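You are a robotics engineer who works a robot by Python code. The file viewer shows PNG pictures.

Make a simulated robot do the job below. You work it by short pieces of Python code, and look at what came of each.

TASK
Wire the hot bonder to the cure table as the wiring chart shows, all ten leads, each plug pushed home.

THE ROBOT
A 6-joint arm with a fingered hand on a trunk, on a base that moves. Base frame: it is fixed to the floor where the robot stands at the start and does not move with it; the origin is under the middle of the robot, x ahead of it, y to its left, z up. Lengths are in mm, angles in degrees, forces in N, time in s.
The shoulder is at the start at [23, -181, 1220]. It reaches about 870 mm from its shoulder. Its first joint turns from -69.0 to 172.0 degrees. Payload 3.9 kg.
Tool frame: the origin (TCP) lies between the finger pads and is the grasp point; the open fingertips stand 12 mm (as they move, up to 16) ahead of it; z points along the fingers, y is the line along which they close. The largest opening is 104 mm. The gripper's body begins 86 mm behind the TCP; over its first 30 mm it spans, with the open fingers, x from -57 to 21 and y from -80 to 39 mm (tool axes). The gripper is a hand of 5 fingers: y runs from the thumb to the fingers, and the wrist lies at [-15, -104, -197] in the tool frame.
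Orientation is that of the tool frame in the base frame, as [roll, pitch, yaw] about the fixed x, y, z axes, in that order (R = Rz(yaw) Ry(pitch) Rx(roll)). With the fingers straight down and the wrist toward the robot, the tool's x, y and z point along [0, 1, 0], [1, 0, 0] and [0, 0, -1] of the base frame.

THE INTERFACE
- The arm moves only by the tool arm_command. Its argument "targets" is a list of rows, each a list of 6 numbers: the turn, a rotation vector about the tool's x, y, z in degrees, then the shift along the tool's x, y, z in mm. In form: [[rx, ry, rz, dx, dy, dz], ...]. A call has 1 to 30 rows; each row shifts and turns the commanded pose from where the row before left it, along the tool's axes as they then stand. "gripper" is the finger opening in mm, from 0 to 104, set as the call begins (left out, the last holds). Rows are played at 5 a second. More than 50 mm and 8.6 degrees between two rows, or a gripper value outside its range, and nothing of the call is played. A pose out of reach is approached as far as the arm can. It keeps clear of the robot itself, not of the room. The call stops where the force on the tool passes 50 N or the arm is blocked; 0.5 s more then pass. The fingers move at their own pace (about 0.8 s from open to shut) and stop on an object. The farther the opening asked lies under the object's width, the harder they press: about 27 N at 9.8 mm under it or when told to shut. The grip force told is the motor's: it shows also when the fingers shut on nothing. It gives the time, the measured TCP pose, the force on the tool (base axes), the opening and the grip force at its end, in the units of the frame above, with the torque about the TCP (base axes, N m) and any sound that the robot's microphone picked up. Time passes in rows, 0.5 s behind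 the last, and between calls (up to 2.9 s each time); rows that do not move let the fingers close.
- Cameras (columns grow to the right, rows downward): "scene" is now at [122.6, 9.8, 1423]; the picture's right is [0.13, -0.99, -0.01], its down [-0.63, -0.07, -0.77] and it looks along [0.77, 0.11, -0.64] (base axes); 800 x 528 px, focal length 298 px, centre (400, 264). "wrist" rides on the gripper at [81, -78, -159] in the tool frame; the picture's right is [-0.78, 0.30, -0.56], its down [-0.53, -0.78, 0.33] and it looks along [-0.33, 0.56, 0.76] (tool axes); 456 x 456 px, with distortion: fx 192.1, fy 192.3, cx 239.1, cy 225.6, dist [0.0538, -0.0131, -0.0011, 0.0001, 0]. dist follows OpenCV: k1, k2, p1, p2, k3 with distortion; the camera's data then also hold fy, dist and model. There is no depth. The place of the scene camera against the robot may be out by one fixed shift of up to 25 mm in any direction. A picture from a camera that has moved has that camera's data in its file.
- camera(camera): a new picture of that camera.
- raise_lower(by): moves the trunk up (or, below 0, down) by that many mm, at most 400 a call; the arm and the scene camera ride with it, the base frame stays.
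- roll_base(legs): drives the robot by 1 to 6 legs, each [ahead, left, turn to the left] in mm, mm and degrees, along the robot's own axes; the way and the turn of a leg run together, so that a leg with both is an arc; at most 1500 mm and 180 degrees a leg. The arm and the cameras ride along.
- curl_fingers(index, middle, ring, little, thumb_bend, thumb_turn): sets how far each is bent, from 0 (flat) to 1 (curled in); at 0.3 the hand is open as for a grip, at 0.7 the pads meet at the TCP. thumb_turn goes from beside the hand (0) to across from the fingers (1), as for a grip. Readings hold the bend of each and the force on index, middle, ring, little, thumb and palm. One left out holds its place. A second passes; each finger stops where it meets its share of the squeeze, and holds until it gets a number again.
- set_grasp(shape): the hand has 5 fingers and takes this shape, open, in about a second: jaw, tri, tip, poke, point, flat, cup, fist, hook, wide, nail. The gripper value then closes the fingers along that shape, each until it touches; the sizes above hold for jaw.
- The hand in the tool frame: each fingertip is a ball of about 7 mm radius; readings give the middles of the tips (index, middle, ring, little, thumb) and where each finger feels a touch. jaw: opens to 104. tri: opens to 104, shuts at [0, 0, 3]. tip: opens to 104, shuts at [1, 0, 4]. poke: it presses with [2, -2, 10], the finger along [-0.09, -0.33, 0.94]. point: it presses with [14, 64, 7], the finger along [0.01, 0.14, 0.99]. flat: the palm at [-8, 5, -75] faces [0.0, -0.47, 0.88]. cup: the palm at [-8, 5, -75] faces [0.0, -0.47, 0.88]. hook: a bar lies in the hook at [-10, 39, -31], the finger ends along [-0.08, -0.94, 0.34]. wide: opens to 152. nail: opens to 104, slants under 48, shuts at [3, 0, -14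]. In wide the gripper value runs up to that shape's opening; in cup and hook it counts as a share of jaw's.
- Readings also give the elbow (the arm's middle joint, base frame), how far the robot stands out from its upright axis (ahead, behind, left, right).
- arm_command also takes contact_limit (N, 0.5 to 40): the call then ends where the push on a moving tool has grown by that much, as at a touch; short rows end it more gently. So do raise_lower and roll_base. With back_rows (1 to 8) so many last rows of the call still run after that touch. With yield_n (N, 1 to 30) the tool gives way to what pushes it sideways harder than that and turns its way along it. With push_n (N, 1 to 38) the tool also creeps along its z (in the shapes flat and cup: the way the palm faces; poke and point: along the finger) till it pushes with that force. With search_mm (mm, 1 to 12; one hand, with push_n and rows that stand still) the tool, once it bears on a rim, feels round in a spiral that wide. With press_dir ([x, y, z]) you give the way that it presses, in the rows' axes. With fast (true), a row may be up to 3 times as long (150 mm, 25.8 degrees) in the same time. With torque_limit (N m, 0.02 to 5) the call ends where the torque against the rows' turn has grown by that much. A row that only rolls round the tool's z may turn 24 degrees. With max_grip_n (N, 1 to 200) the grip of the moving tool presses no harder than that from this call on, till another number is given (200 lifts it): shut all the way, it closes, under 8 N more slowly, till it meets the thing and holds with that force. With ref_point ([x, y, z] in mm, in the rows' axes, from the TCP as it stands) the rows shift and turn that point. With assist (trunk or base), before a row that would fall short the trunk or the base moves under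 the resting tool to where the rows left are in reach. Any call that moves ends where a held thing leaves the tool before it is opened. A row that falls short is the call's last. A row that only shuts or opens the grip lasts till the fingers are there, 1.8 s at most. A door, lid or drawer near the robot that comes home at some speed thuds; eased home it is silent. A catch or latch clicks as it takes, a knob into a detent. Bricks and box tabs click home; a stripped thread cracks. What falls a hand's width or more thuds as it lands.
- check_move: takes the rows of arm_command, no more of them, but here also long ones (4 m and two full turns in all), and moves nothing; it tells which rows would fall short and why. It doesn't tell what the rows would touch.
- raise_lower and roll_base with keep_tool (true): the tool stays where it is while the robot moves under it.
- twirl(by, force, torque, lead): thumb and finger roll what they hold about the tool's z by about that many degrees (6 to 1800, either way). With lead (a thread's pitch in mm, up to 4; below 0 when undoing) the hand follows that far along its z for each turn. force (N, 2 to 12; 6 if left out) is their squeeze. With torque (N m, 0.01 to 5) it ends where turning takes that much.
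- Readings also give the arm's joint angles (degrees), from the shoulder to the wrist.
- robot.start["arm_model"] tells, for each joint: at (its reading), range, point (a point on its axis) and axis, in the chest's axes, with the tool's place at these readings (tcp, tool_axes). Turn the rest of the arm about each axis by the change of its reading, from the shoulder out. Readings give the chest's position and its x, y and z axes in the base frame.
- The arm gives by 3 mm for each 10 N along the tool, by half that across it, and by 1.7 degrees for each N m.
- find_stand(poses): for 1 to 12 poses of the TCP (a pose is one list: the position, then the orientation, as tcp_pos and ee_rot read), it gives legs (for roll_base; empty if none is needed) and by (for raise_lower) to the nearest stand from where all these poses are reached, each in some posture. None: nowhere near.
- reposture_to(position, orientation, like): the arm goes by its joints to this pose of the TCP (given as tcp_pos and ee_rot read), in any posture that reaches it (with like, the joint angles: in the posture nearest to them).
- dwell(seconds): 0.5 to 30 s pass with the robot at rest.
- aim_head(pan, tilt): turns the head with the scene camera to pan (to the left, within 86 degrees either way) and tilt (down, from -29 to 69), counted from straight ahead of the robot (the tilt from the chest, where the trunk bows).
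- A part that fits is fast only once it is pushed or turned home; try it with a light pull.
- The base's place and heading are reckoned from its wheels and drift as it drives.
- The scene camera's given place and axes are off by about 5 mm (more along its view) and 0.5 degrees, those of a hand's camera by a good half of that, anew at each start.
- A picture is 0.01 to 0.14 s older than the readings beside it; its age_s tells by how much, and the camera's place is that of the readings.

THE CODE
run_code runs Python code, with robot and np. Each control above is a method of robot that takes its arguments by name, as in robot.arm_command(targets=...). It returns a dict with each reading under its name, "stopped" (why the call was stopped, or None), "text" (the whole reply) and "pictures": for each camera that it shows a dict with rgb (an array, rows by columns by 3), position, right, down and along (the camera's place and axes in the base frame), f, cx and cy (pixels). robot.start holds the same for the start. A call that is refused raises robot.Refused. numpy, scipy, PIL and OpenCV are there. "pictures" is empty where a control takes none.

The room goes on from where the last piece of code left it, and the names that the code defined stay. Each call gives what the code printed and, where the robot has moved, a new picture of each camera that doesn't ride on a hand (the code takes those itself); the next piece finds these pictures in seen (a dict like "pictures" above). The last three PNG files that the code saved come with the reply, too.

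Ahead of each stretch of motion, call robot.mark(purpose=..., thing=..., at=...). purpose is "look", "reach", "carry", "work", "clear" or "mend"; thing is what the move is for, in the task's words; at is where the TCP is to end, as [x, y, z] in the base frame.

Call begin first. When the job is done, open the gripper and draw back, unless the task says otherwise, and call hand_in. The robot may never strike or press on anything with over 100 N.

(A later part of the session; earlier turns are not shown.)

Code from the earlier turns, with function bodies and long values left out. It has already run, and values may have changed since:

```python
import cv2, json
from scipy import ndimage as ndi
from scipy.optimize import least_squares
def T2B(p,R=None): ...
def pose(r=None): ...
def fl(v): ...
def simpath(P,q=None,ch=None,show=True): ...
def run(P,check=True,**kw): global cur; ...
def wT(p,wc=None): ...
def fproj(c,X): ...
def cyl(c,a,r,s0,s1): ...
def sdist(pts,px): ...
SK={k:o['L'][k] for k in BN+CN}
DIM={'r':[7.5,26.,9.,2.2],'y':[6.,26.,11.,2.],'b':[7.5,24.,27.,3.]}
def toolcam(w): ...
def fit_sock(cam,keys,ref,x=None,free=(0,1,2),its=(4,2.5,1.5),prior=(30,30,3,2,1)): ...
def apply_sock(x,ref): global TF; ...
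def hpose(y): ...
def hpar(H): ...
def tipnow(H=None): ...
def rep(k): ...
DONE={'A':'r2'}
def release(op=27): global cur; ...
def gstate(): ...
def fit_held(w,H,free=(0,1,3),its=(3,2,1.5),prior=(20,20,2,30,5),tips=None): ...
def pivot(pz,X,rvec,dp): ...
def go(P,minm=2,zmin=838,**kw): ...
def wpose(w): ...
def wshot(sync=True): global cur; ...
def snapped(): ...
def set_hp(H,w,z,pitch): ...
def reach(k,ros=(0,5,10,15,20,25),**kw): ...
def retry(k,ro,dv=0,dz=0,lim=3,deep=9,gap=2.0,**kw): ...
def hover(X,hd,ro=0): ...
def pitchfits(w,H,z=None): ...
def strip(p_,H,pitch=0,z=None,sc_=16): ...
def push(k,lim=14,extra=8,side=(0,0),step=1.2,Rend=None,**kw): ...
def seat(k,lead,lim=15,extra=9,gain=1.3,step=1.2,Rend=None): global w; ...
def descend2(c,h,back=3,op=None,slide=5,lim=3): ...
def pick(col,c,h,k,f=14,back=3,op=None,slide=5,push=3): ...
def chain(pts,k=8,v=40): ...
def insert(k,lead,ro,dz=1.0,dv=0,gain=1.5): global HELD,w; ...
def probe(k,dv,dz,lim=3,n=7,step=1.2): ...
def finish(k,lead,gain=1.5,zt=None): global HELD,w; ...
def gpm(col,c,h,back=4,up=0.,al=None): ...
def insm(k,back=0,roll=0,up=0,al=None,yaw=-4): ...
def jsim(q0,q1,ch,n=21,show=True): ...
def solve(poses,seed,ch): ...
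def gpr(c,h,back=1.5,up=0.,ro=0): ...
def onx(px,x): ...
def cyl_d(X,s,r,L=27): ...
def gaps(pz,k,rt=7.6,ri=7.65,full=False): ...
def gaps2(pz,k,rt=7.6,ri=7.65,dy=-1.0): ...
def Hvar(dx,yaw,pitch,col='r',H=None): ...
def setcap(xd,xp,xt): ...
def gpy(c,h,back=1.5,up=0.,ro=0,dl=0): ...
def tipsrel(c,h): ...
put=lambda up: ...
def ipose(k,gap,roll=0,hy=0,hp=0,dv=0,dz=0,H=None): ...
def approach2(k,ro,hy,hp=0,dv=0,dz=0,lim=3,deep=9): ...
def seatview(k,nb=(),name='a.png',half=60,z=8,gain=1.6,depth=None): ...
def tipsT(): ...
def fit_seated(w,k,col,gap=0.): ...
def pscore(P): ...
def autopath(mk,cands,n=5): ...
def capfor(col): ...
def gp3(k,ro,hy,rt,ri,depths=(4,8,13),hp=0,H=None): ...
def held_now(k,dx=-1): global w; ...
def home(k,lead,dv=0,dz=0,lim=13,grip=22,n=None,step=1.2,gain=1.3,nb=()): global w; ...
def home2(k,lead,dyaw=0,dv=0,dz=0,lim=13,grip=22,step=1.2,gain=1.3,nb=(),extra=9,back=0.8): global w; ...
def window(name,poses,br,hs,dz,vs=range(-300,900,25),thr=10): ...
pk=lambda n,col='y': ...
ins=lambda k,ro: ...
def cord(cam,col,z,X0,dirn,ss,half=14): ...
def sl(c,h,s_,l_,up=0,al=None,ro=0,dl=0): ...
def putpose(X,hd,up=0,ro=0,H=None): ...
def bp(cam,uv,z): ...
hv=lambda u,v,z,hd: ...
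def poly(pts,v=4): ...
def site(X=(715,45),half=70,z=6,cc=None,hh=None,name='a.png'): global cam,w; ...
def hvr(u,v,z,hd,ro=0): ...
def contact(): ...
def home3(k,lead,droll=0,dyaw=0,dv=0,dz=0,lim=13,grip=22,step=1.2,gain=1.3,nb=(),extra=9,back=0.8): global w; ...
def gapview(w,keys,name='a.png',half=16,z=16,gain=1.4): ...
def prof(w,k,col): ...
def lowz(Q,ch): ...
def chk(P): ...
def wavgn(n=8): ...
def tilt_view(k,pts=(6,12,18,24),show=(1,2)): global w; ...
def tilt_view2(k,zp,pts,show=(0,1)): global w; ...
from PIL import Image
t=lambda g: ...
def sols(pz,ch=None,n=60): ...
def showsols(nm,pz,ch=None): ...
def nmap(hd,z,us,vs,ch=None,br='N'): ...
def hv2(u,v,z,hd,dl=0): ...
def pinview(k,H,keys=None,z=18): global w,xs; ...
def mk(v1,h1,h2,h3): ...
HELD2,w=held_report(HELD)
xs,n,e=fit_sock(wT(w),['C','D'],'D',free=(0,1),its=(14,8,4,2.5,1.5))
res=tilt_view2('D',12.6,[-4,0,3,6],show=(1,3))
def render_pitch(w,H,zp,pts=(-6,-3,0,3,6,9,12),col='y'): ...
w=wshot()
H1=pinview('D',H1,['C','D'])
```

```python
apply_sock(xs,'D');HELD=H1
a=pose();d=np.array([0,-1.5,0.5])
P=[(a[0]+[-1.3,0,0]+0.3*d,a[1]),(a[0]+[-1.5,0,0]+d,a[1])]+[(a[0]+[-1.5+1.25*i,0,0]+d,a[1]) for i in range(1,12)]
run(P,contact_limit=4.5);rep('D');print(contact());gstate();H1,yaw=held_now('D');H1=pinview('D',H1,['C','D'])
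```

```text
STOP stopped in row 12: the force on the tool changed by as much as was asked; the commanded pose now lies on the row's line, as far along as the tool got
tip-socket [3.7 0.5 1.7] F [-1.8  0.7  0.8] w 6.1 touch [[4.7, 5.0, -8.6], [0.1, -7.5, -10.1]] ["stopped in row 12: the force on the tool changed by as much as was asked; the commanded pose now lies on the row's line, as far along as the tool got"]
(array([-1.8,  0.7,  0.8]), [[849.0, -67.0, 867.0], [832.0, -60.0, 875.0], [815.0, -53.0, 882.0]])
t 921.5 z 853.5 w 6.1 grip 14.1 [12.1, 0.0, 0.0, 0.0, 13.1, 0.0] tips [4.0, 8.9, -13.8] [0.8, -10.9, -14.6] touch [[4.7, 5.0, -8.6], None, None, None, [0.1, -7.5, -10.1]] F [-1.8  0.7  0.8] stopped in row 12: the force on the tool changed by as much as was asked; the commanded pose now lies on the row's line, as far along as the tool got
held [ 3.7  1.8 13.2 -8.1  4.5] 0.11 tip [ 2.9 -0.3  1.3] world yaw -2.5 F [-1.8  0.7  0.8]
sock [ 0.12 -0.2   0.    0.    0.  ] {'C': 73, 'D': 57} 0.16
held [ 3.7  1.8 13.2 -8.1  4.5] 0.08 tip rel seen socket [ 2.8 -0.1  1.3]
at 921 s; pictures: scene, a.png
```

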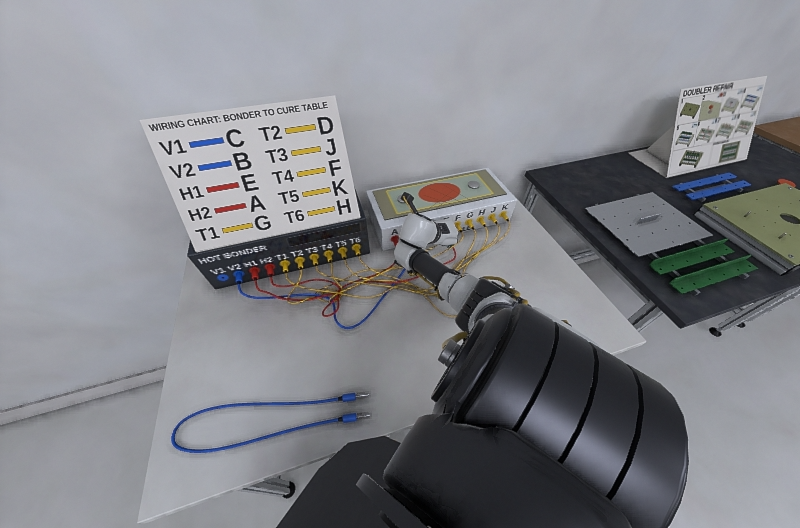

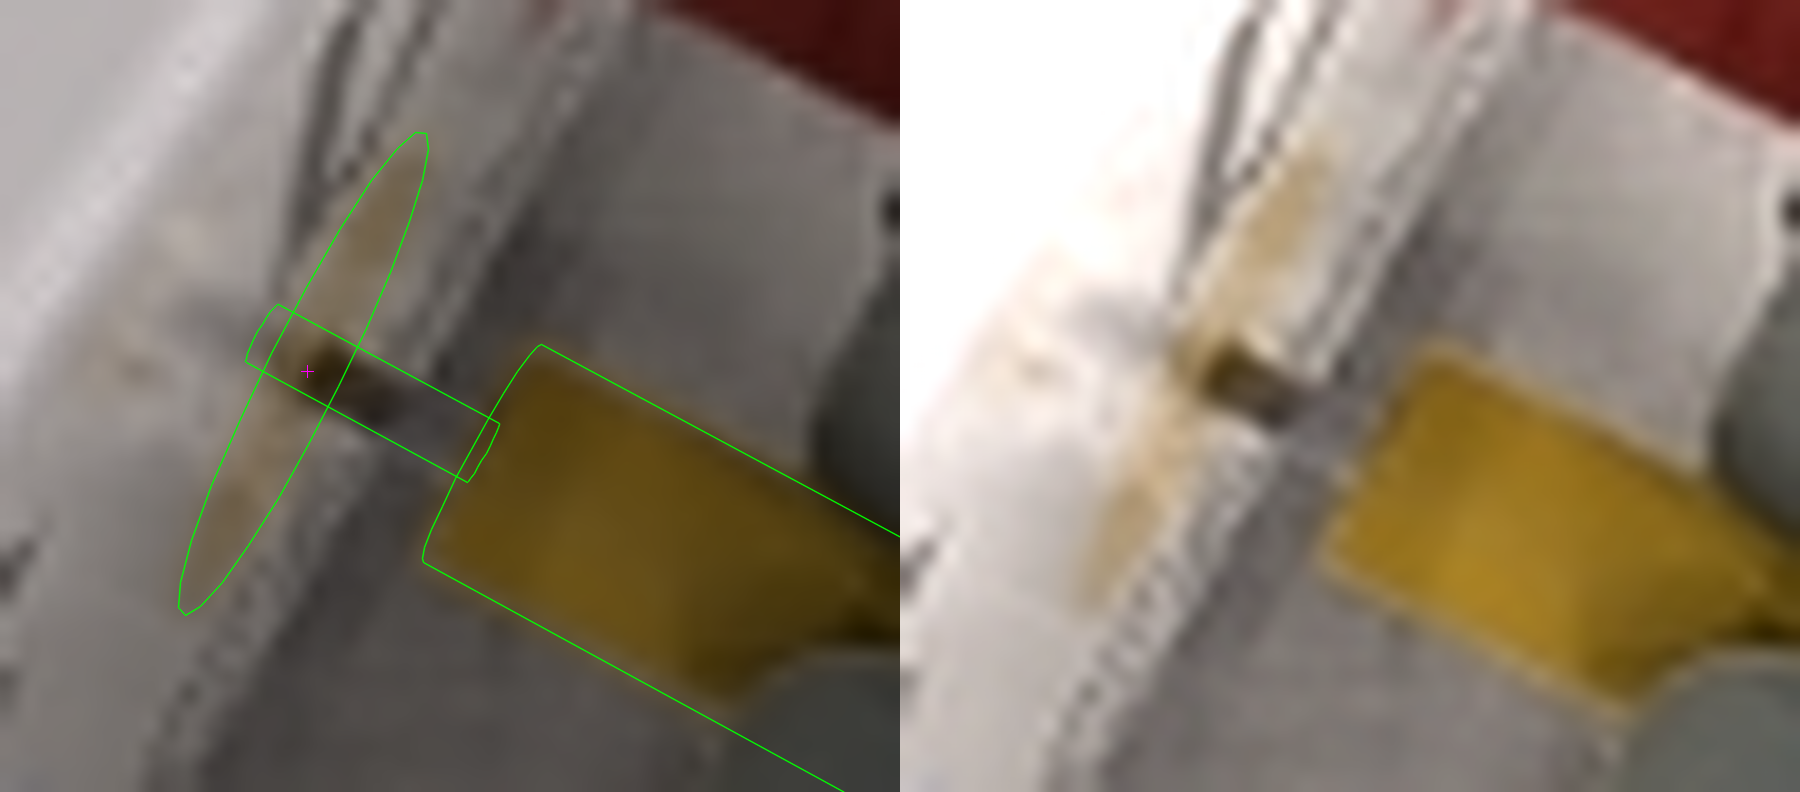

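```python
apply_sock(xs,'D');HELD=H1
sn=home3('D','ya',droll=0,dyaw=-1.5,dv=0.4,dz=1.6,lim=18,grip=25,back=0,step=1.1,extra=14,nb=[('E','r')],gain=1.0);gstate();print(sn,'D' in DONE)
```

```text
STOP stopped in row 17: the force on the tool changed by as much as was asked; the commanded pose now lies on the row's line, as far along as the tool got
tip-socket [ 9.9 -2.1  2. ] F [-4.5  0.6  1.3] w 4.3 touch [[2.8, 3.6, -9.4], [0.0, -7.0, -10.1]] ["stopped in row 17: the force on the tool changed by as much as was asked; the commanded pose now lies on the row's line, as far along as the tool got"]
contact (array([-4.5,  0.6,  1.3]), [[858.0, -55.0, 863.0], [839.0, -52.0, 869.0], [820.0, -49.0, 874.0]])
t 925.5 z 854.4 w 4.3 grip 24.9 [22.8, 0.1, 0.0, 0.0, 25.4, 0.1] tips [3.6, 8.9, -13.8] [0.3, -12.1, -15.3] touch [[2.8, 3.6, -9.4], None, None, None, [0.0, -7.0, -10.1]] F [-4.5  0.6  1.3] stopped in row 17: the force on the tool changed by as much as was asked; the commanded pose now lies on the row's line, as far along as the tool got
False False
at 925 s; pictures: scene, a.png
```

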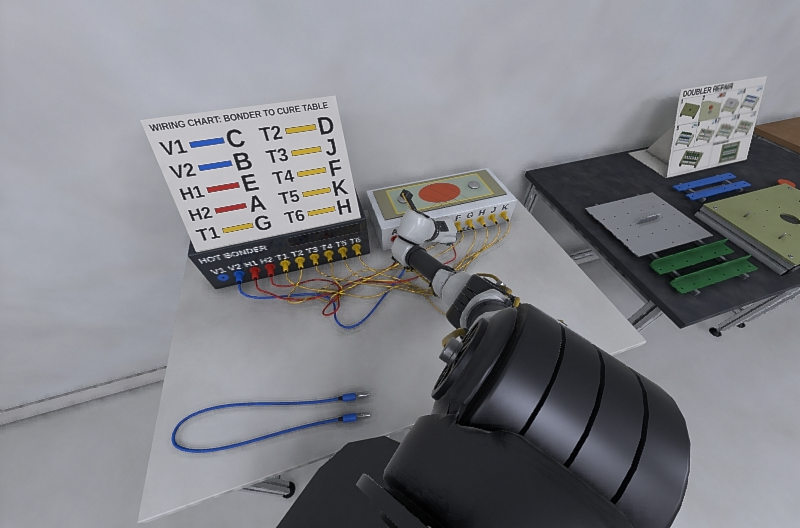

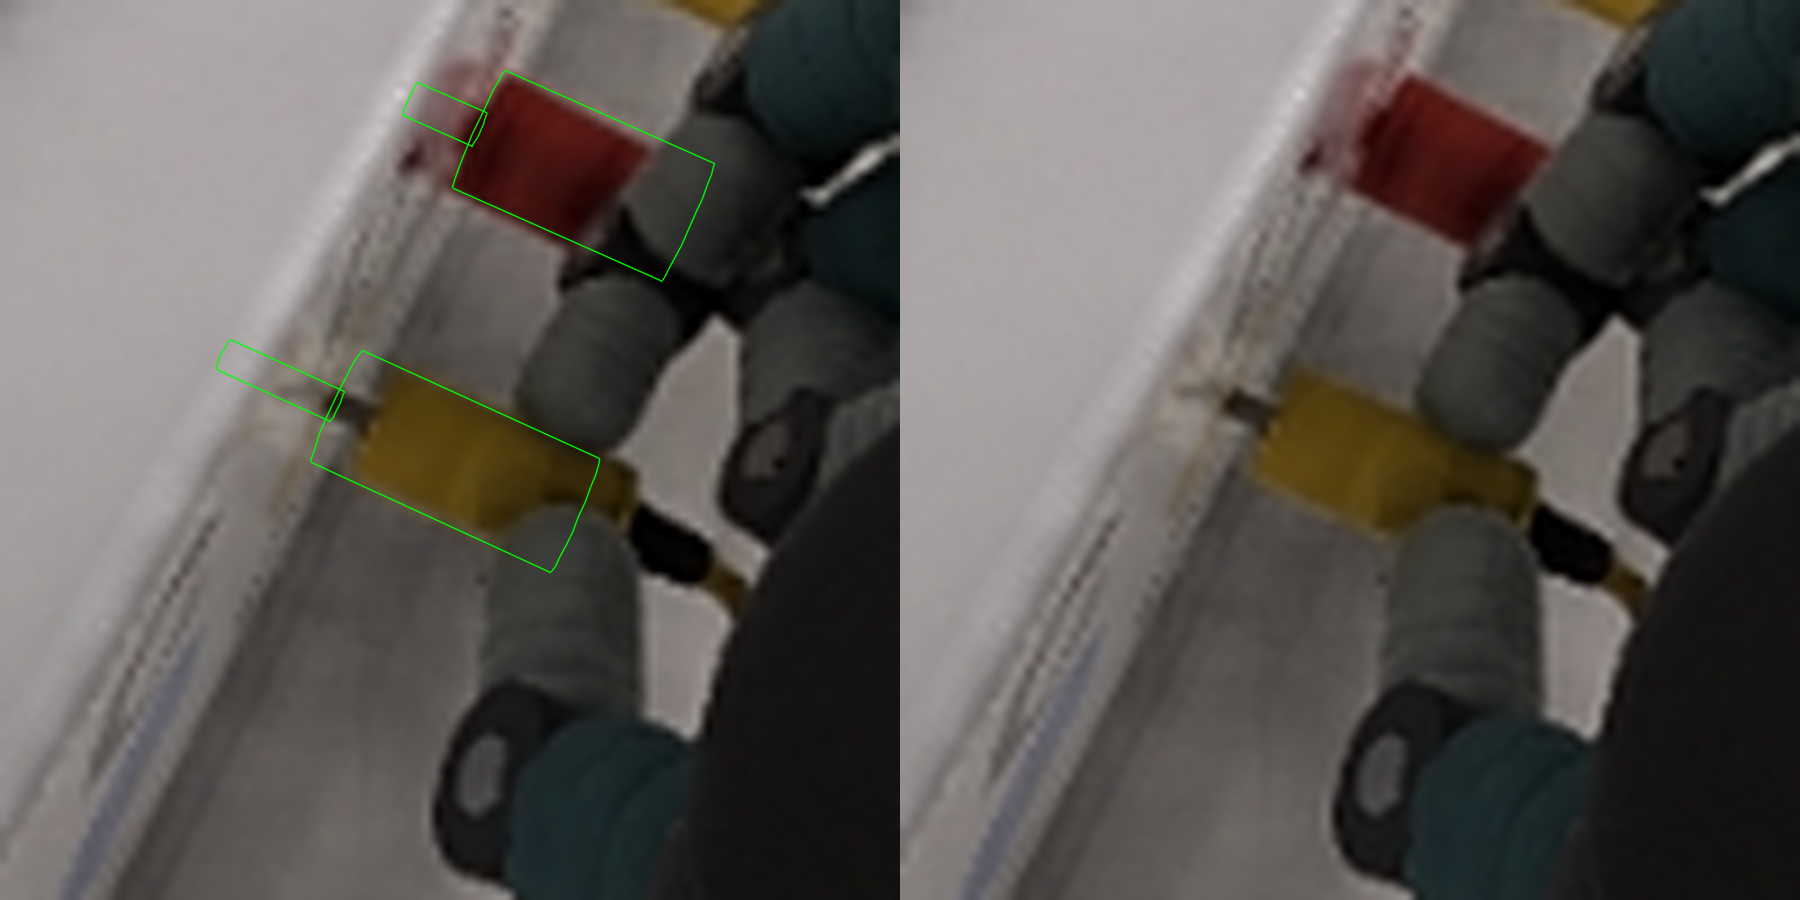

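```python
HELD,y1,e1,_=fit_held(w,HELD);print(y1.round(1),e1,(tipnow()-SK['D']).round(1))
sn=home3('D','ya',droll=0,dyaw=-1.0,dv=0.6,dz=1.1,lim=19,grip=27,back=0,step=1.0,extra=12,nb=[('E','r')],gain=1.0);gstate();print(sn,'D' in DONE)
```

```text
[ 1.1  2.9 13.2 -4.8  4.5] 0.1351769094991937 [8.5 0.9 2.5]
STOP stopped in row 20: the force on the tool changed by as much as was asked; the commanded pose now lies on the row's line, as far along as the tool got
tip-socket [15.1  1.3  3.7] F [-7.8  0.3  1.4] w 4.7 touch [[5.4, 3.5, -9.0], [-1.2, -7.1, -11.1]] ['heard: snap', "stopped in row 20: the force on the tool changed by as much as was asked; the commanded pose now lies on the row's line, as far along as the tool got"]
contact (array([-7.8,  0.3,  1.4]), [[865.0, -54.0, 863.0], [845.0, -53.0, 866.0], [826.0, -52.0, 870.0]])
pull: from 7.8 to 5.7 moved -1.6 of 6.5
tip-socket [13.4  1.5  3.2] F [ 5.7 -1.9 -0.9] w 3.6 touch [[5.6, 4.7, -8.2], [-0.6, -6.7, -11.2]] []
holds True
t 930.9 z 855.6 w 3.6 grip 27.3 [25.2, 0.0, 0.0, 0.0, 24.3, 0.0] tips [3.6, 8.9, -13.8] [0.4, -12.0, -15.0] touch [[5.6, 4.7, -8.2], None, None, None, [-0.6, -6.7, -11.2]] F [ 5.7 -1.9 -0.9] None
True True
at 931 s; pictures: scene, a.png
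```

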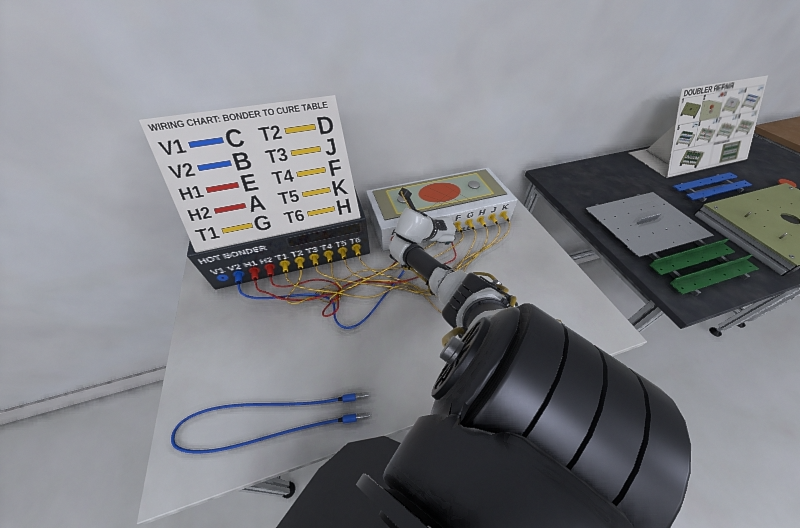

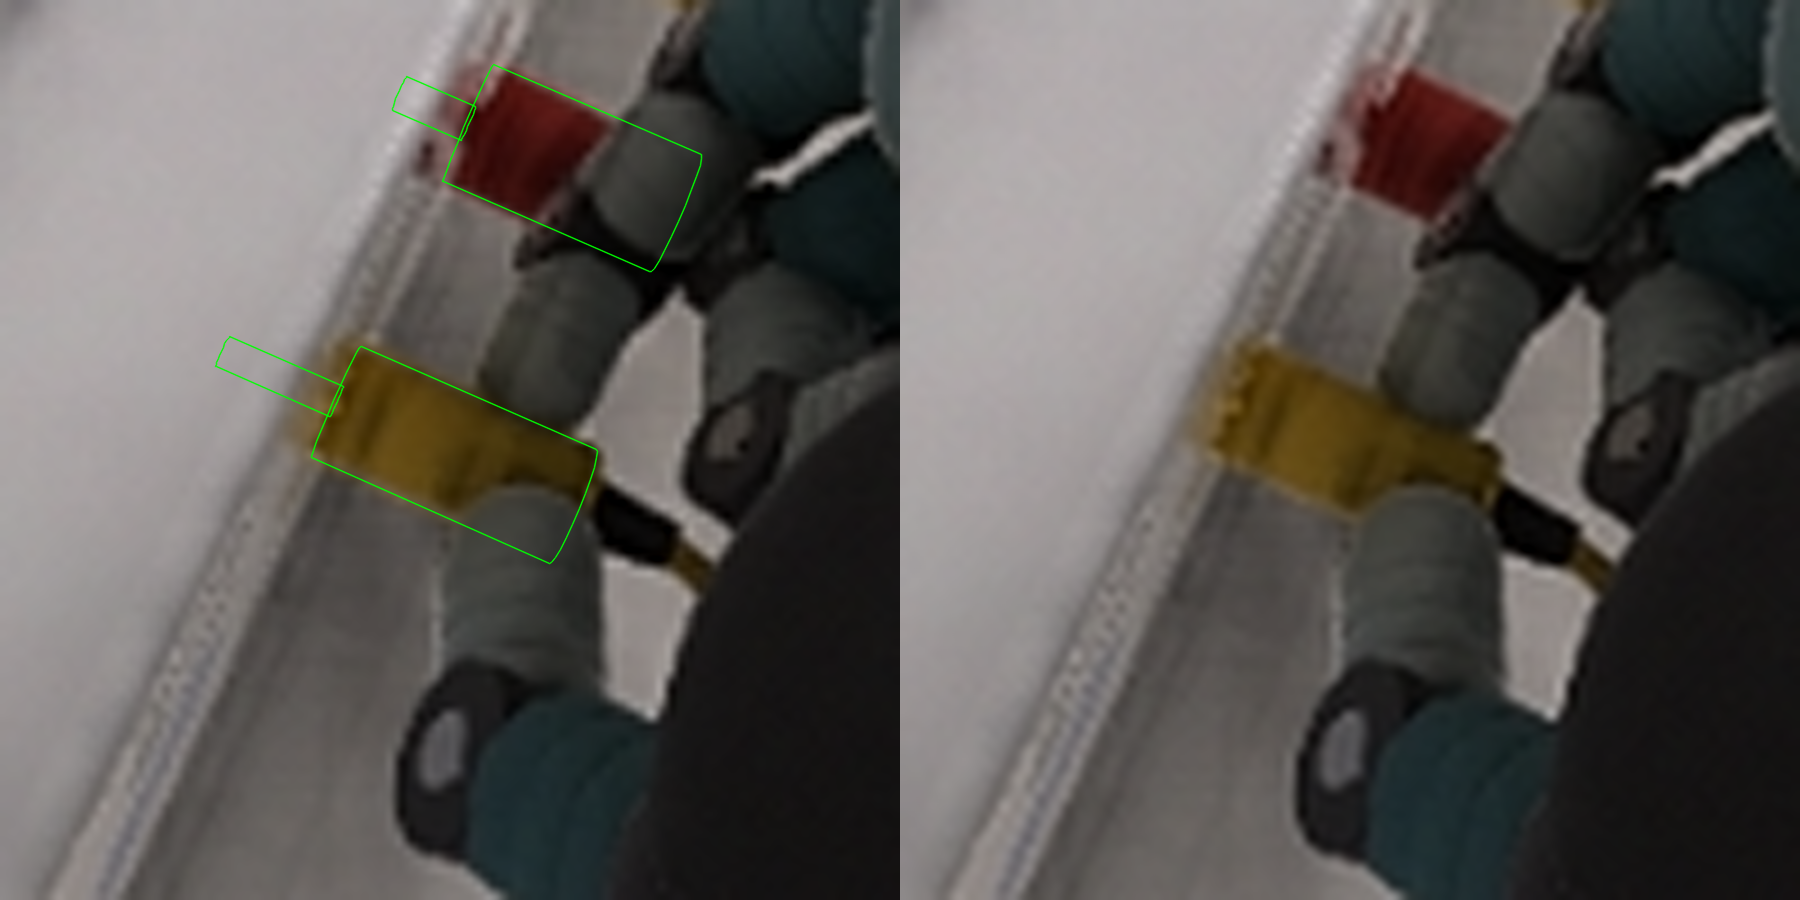

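```python
release(9);gstate()
Rb=ipose('E',0,0,-3,2.5)[1];PB=np.array([2.5,-0.6,-14.3]);XE=SK['E']+[-27-1.5-7.8,0.8,0.0];tg=(XE-Rb@PB,Rb)
robot.mark(purpose='reach',thing='red plug in socket E',at=fl(T2B(tg[0])))
a=pose();b=(a[0]+[-5,0,15],a[1]);t1=(tg[0]+[-2,6,24],Rb);t2=(tg[0]+[-1,0,14],Rb)
P=chain([(a[0]+[-1.5,0,0],a[1]),b,(a[0]+[-10,-8,23],a[1]),t1,t2],k=5,v=18);Q,inf=simpath(P)
ok=go(P,gripper=9);gstate();print(tipsT())
w=wavgn(6);xs,n,e=fit_sock(wT(w),['C'],'D',free=(0,1),its=(4,2.5,1.5));print(xs.round(2),n,e)
for k,cl in [('B','b'),('D','y'),('E','r'),('F','y'),('G','y'),('H','y')]: fit_seated(w,k,cl)
gapview(w,['B','D','E','F','G','H'],name='b.png',gain=1.0);Image.fromarray(w['rgb']).resize((1140,1140),Image.LANCZOS).save('a.png')
```

```text
t 933.2 z 856.6 w 9.0 grip 0.1 [0.1, 0.0, 0.1, 0.1, 0.4, 0.0] tips [3.2, 11.0, -11.4] [-0.5, -14.8, -14.6] touch [None, None, None, None, [-1.2, -8.0, -13.4]] F [ 0.6  0.6 -0.1] None
{'n': 5, 'err': np.float64(0.0), 'margin': [71.0, 63.0, 52.0, 156.0, 45.0, 40.0], 'clear': 48, 'sigma': 63, 'step': 5, 'zmin': 865, 'qend': [6.0, 45.0, 55.0, 1.0, -66.0, 131.0]}
{'n': 5, 'err': np.float64(0.0), 'margin': [71.0, 63.0, 52.0, 156.0, 45.0, 40.0], 'clear': 48, 'sigma': 63, 'step': 5, 'zmin': 865, 'qend': [6.0, 45.0, 55.0, 1.0, -66.0, 131.0]}
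t 934.8 z 863.6 w 9.7 grip 0.0 [0.0, 0.0, 0.1, 0.0, 0.0, 0.0] tips [3.2, 11.5, -13.2] [1.3, -12.3, -14.7] touch None F [ 0.6 -0.4  0.4] None
[[816.52 -95.28 876.87]
 [815.45 -71.39 877.38]]
[ 0.77 -0.27  0.    0.    0.  ] {'C': 94} 0.1422365191250492
B centre [-14.   -0.5   0. ] yaw,pitch [-0.1 -0. ] 0.06
D centre [-14.1   0.5   0. ] yaw,pitch [-1.9 -0. ] 0.05
E centre [-15.    0.5   0.1] yaw,pitch [-2.6 -0. ] 0.09
F centre [-14.   -0.2   0. ] yaw,pitch [-1.1 -0. ] 0.03
G centre [-12.   -0.4  -0.1] yaw,pitch [-0.6 -0. ] 0.12
H centre [-14.    0.2   0. ] yaw,pitch [-2.4 -0. ] 0.09
B out of view [135 444]
at 935 s; pictures: scene, b.png, a.png
```

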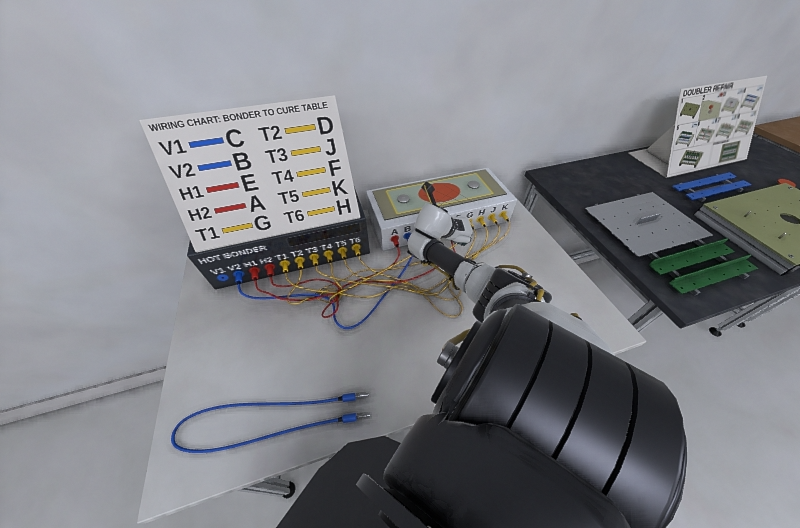

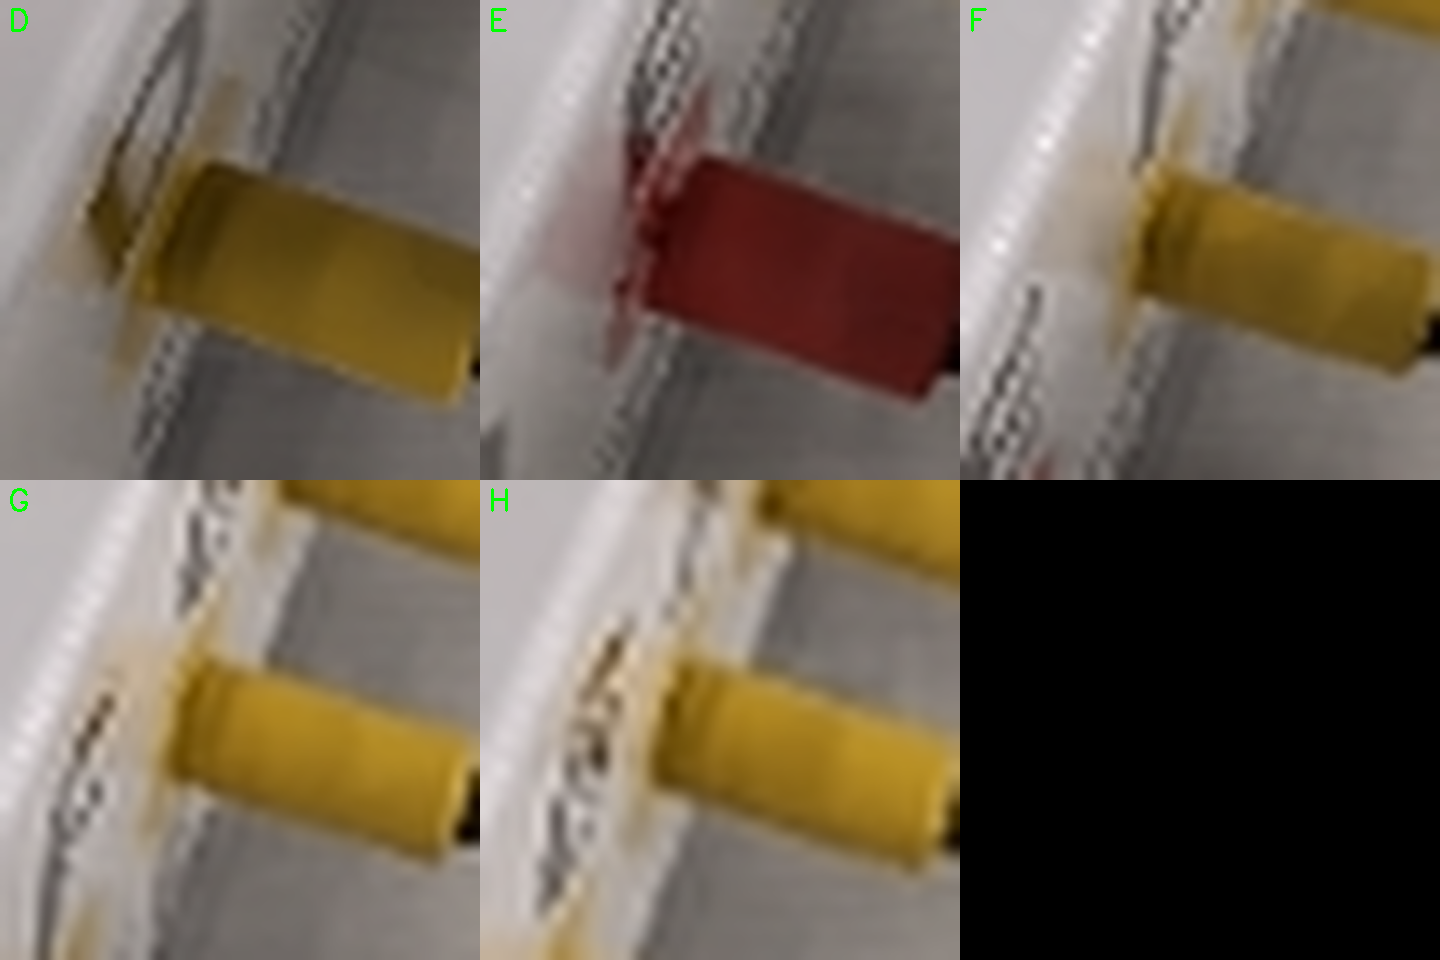

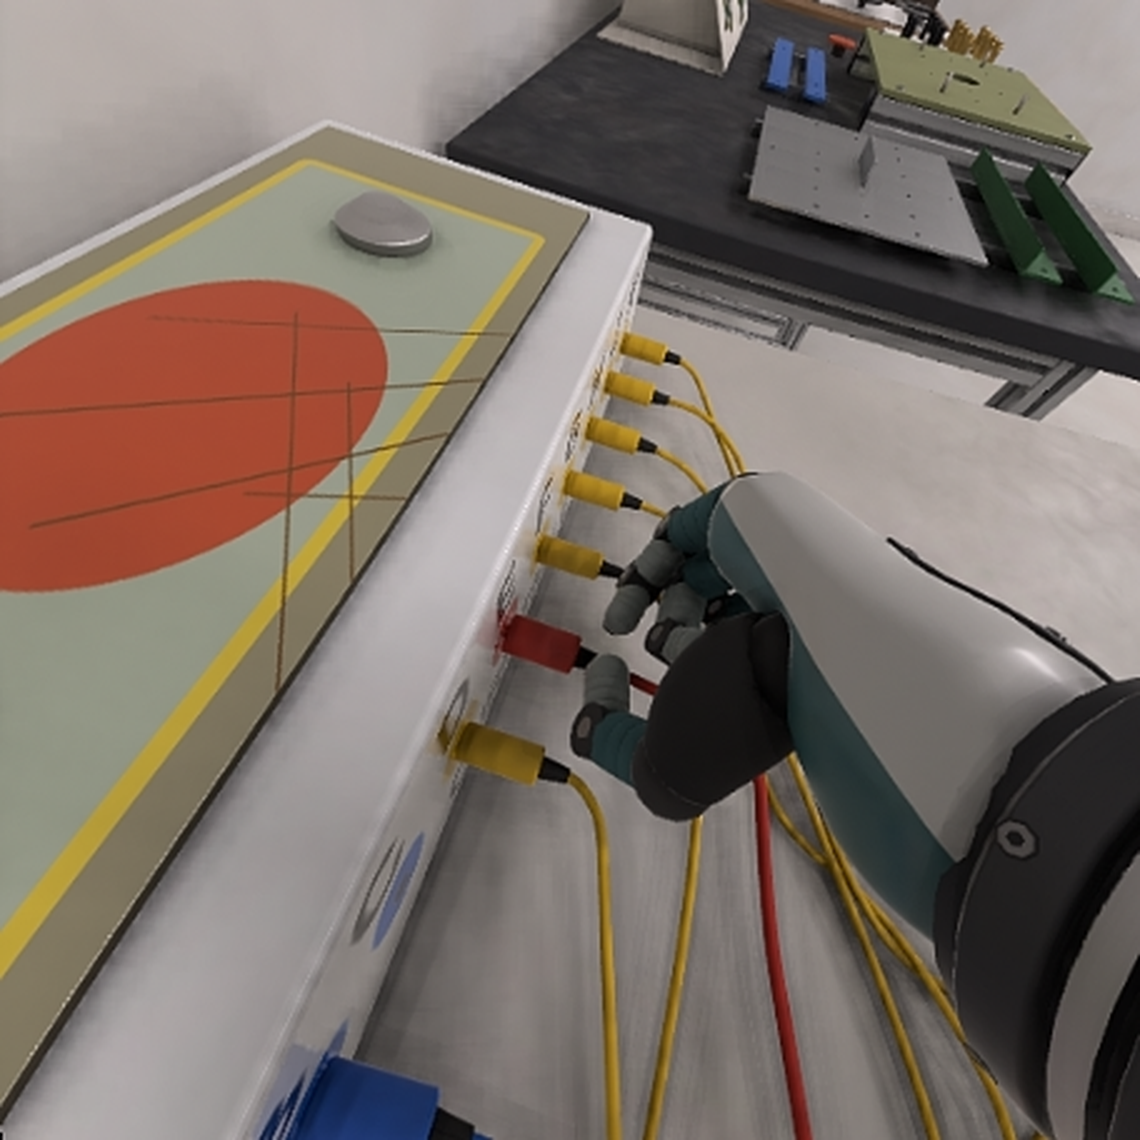

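```python
a=pose();m=tipsT().mean(0);d=np.array([820.8,SK['E'][1]+0.7,864.8])-m;print(d.round(1))
P=[(a[0]+d*f_+[-1.0*(f_<0.9),0,0],a[1]) for f_ in (0.05,0.3,0.6,0.85,1)]
run(P,gripper=14,contact_limit=3);gstate();print(tipsT())
Hk=HELD;HELD=dict(HELD,col='r');w=seatview('E',[('D','y'),('F','y')],half=50,z=9,gain=1.1)
```

```text
[  3.6   1.4 -13.4]
STOP stopped in row 5: the force on the tool changed by as much as was asked; the commanded pose now lies on the row's line, as far along as the tool got
t 936.5 z 853.0 w 13.3 grip 0.0 [0.0, 0.1, 0.0, 0.0, 1.3, 0.1] tips [2.4, 13.9, -12.1] [2.0, -14.6, -15.3] touch [None, None, None, None, [0.0, -41.7, -13.8]] F [-0.5 -1.1  0.3] stopped in row 5: the force on the tool changed by as much as was asked; the commanded pose now lies on the row's line, as far along as the tool got
[[820.95 -96.95 864.91]
 [820.77 -68.4  867.66]]
at 937 s; pictures: scene, a.png
```

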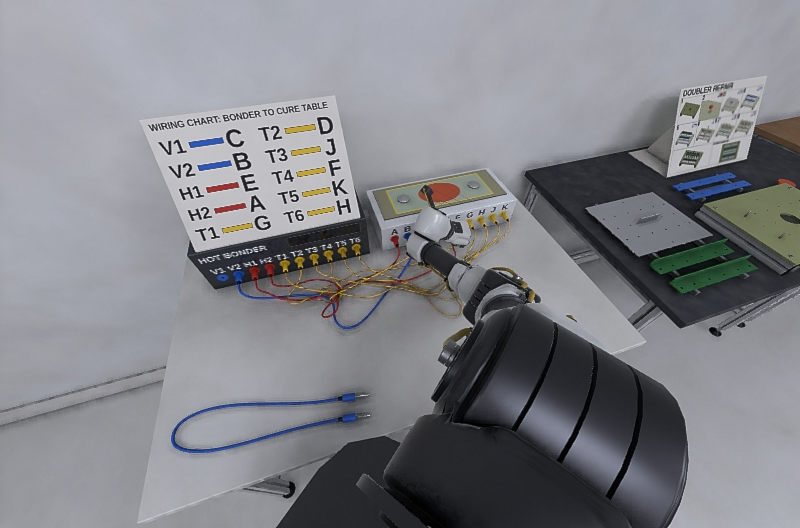

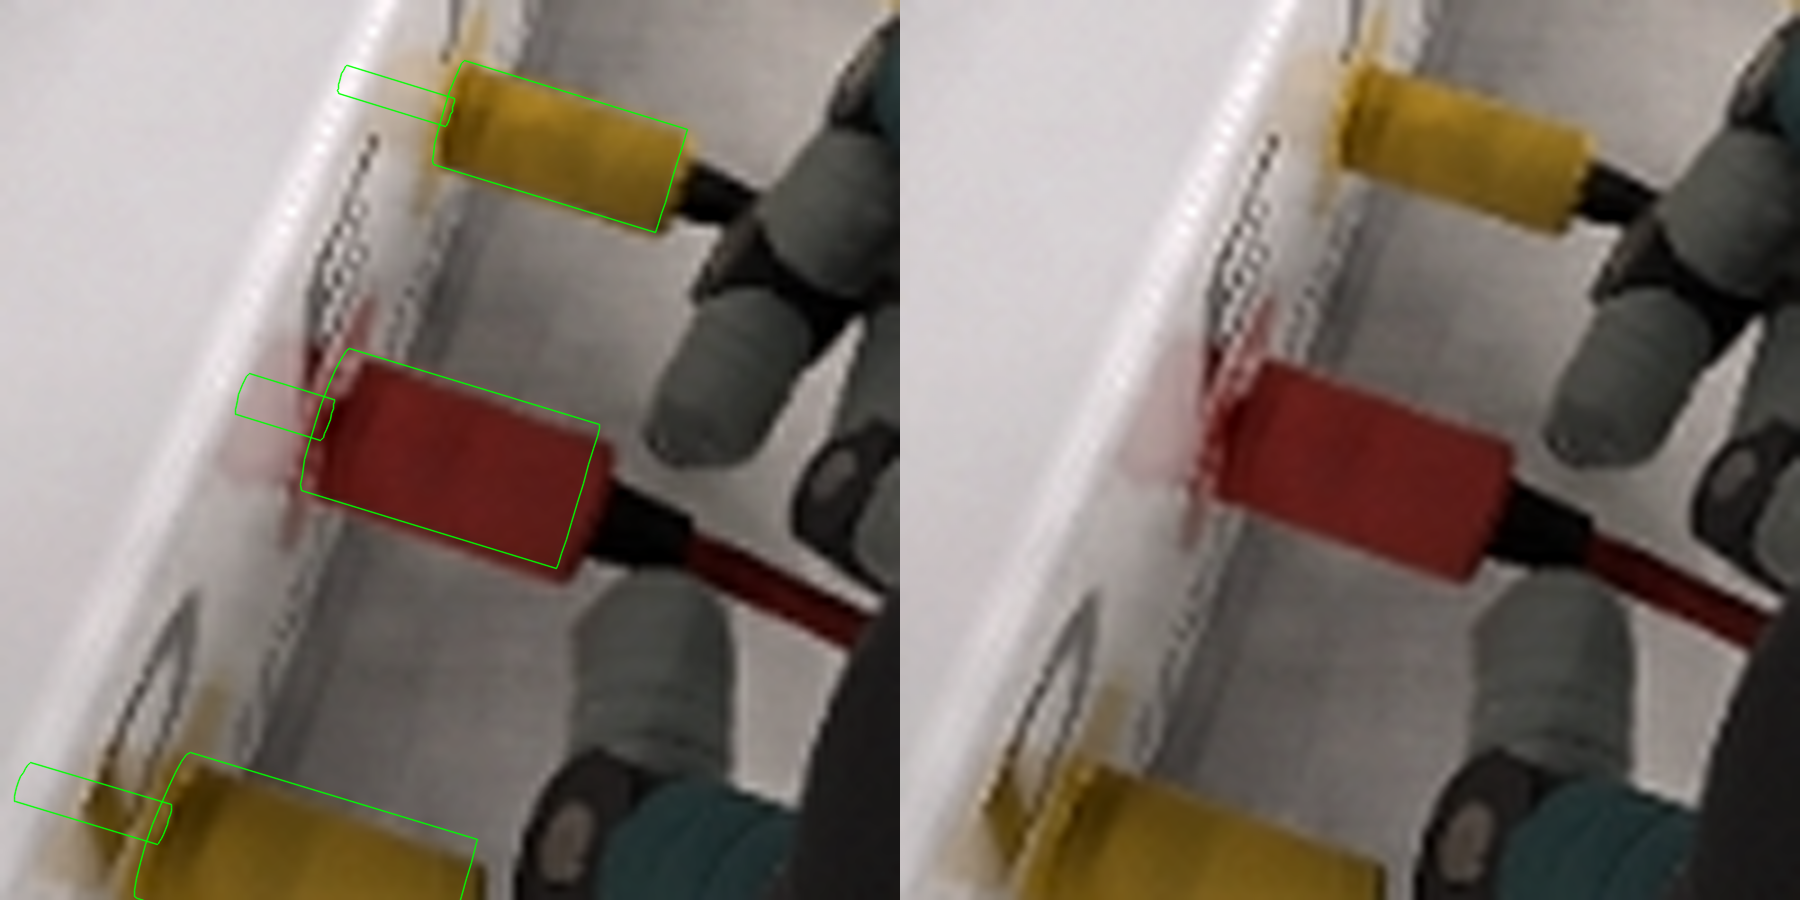

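```python
robot.mark(purpose='work',thing='plug into socket E',at=fl(T2B(pose()[0]+[4,0,0])))
a=pose();X=tipsT().mean(0)
P=[pivot(a,X,[0,0,1.5*f_],[0,0,-0.8*f_]) for f_ in (0,0.5,1)];run(P,gripper=0,max_grip_n=4);gstate()
a=pose();P=[(a[0]+[1.0*i,0.1*i,0.05*i],a[1]) for i in range(1,15)]
run(P,contact_limit=14,gripper=0,max_grip_n=8);gstate();print(snapped(),contact(),tipsT())
w=seatview('E',[('D','y'),('F','y')],half=50,z=9,gain=1.1)
```

```text
t 938.1 z 851.6 w 1.6 grip 4.1 [4.3, 0.1, 0.0, 0.0, 2.4, 0.1] tips [4.2, 6.9, -12.7] [2.8, -10.2, -15.8] touch [[6.0, 2.5, -8.0], None, None, None, [2.8, -4.8, -11.7]] F [-0.8 -1.8  0.1] None
STOP stopped in row 12: the force on the tool changed by as much as was asked; the commanded pose now lies on the row's line, as far along as the tool got
t 940.9 z 850.7 w 1.6 grip 7.5 [8.2, 0.1, 0.1, 0.0, 6.3, 0.0] tips [3.5, 5.9, -13.0] [1.3, -10.4, -14.8] touch [[5.8, 2.4, -9.3], None, None, None, [4.7, -5.6, -11.4]] F [-5.3 -1.5 -0.2] stopped in row 12: the force on the tool changed by as much as was asked; the commanded pose now lies on the row's line, as far along as the tool got
False (array([-5.3, -1.5, -0.2]), [[846.0, -84.0, 855.0], [827.0, -90.0, 855.0], [808.0, -96.0, 854.0]]) [[822.75 -88.89 863.92]
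 [820.43 -72.53 864.62]]
at 941 s; pictures: scene, a.png
```

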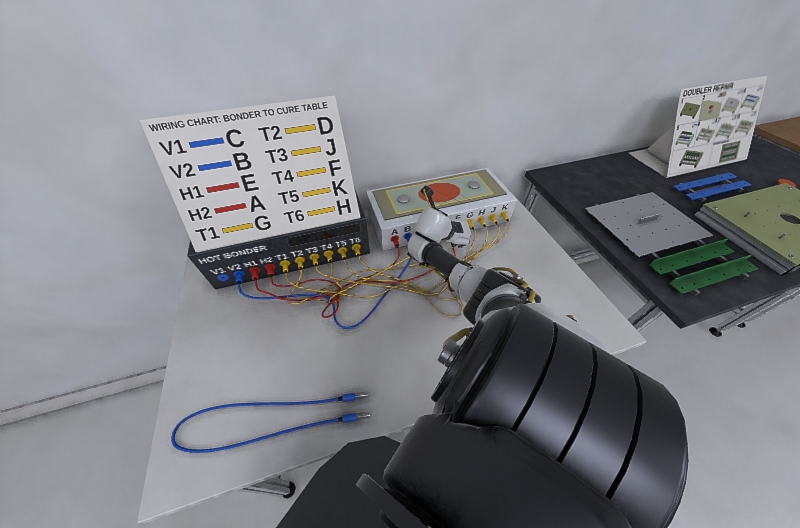

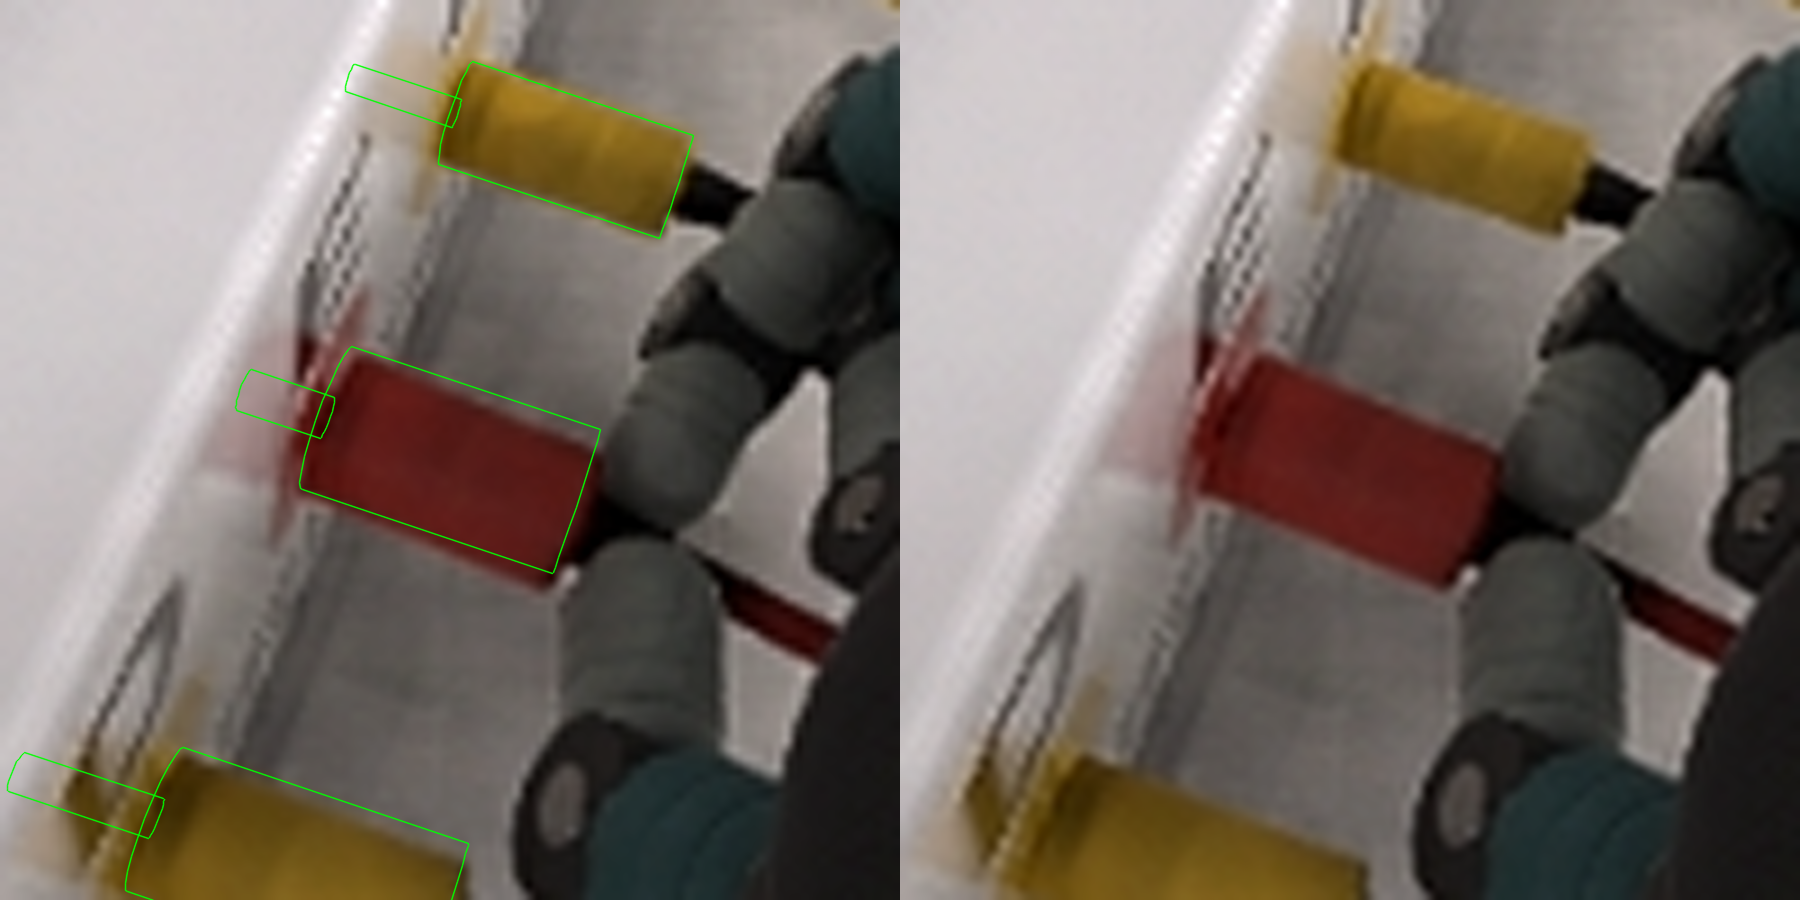

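```python
a=pose();P=[(a[0]+[-0.8,-0.9,0.2],a[1]),(a[0]+[-0.8,-1.7,0.4],a[1])];P+=[(P[-1][0]+[1.0*i,0,0.05*i],a[1]) for i in range(1,13)]
run(P,contact_limit=14,gripper=0,max_grip_n=9);gstate();print(snapped(),contact(),tipsT())
w=wavgn(8)
for k,cl in [('D','y'),('E','r'),('F','y'),('G','y')]: fit_seated(w,k,cl)
cam=wT(w);m=fproj(cam,(SK['E']-[14,0,0])[None])[0].astype(int);crop=(m[0]-34,m[1]-26,m[0]+34,m[1]+26)
Image.fromarray(cv2.resize(np.clip(w['rgb'][crop[1]:crop[3],crop[0]:crop[2]]*1.2,0,255).astype(np.uint8),None,fx=18,fy=18,interpolation=cv2.INTER_LANCZOS4)).save('a.png')
```

```text
STOP stopped in row 10: the force on the tool changed by as much as was asked; the commanded pose now lies on the row's line, as far along as the tool got
t 943.5 z 849.4 w 1.3 grip 9.2 [15.8, 0.1, 0.0, 0.0, 9.0, 0.0] tips [5.9, 5.2, -12.9] [1.3, -10.4, -14.8] touch [[8.8, 2.4, -7.6], None, None, None, [6.0, -5.7, -10.1]] F [-6.1 -0.4  1.6] stopped in row 10: the force on the tool changed by as much as was asked; the commanded pose now lies on the row's line, as far along as the tool got
False (array([-6.1, -0.4,  1.6]), [[847.0, -93.0, 849.0], [827.0, -94.0, 854.0], [808.0, -96.0, 859.0]]) [[825.02 -89.93 863.57]
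 [820.63 -74.15 863.36]]
D centre [-14.3   0.3   0. ] yaw,pitch [-2.2 -0. ] 0.04
E centre [-14.8  -0.3   0.1] yaw,pitch [-1.5 -0. ] 0.05
F centre [-13.8  -0.8   0. ] yaw,pitch [-0.2 -0. ] 0.07
G centre [-14.3  -1.    0. ] yaw,pitch [-0.2 -0. ] 0.1
at 944 s; pictures: scene, a.png
```

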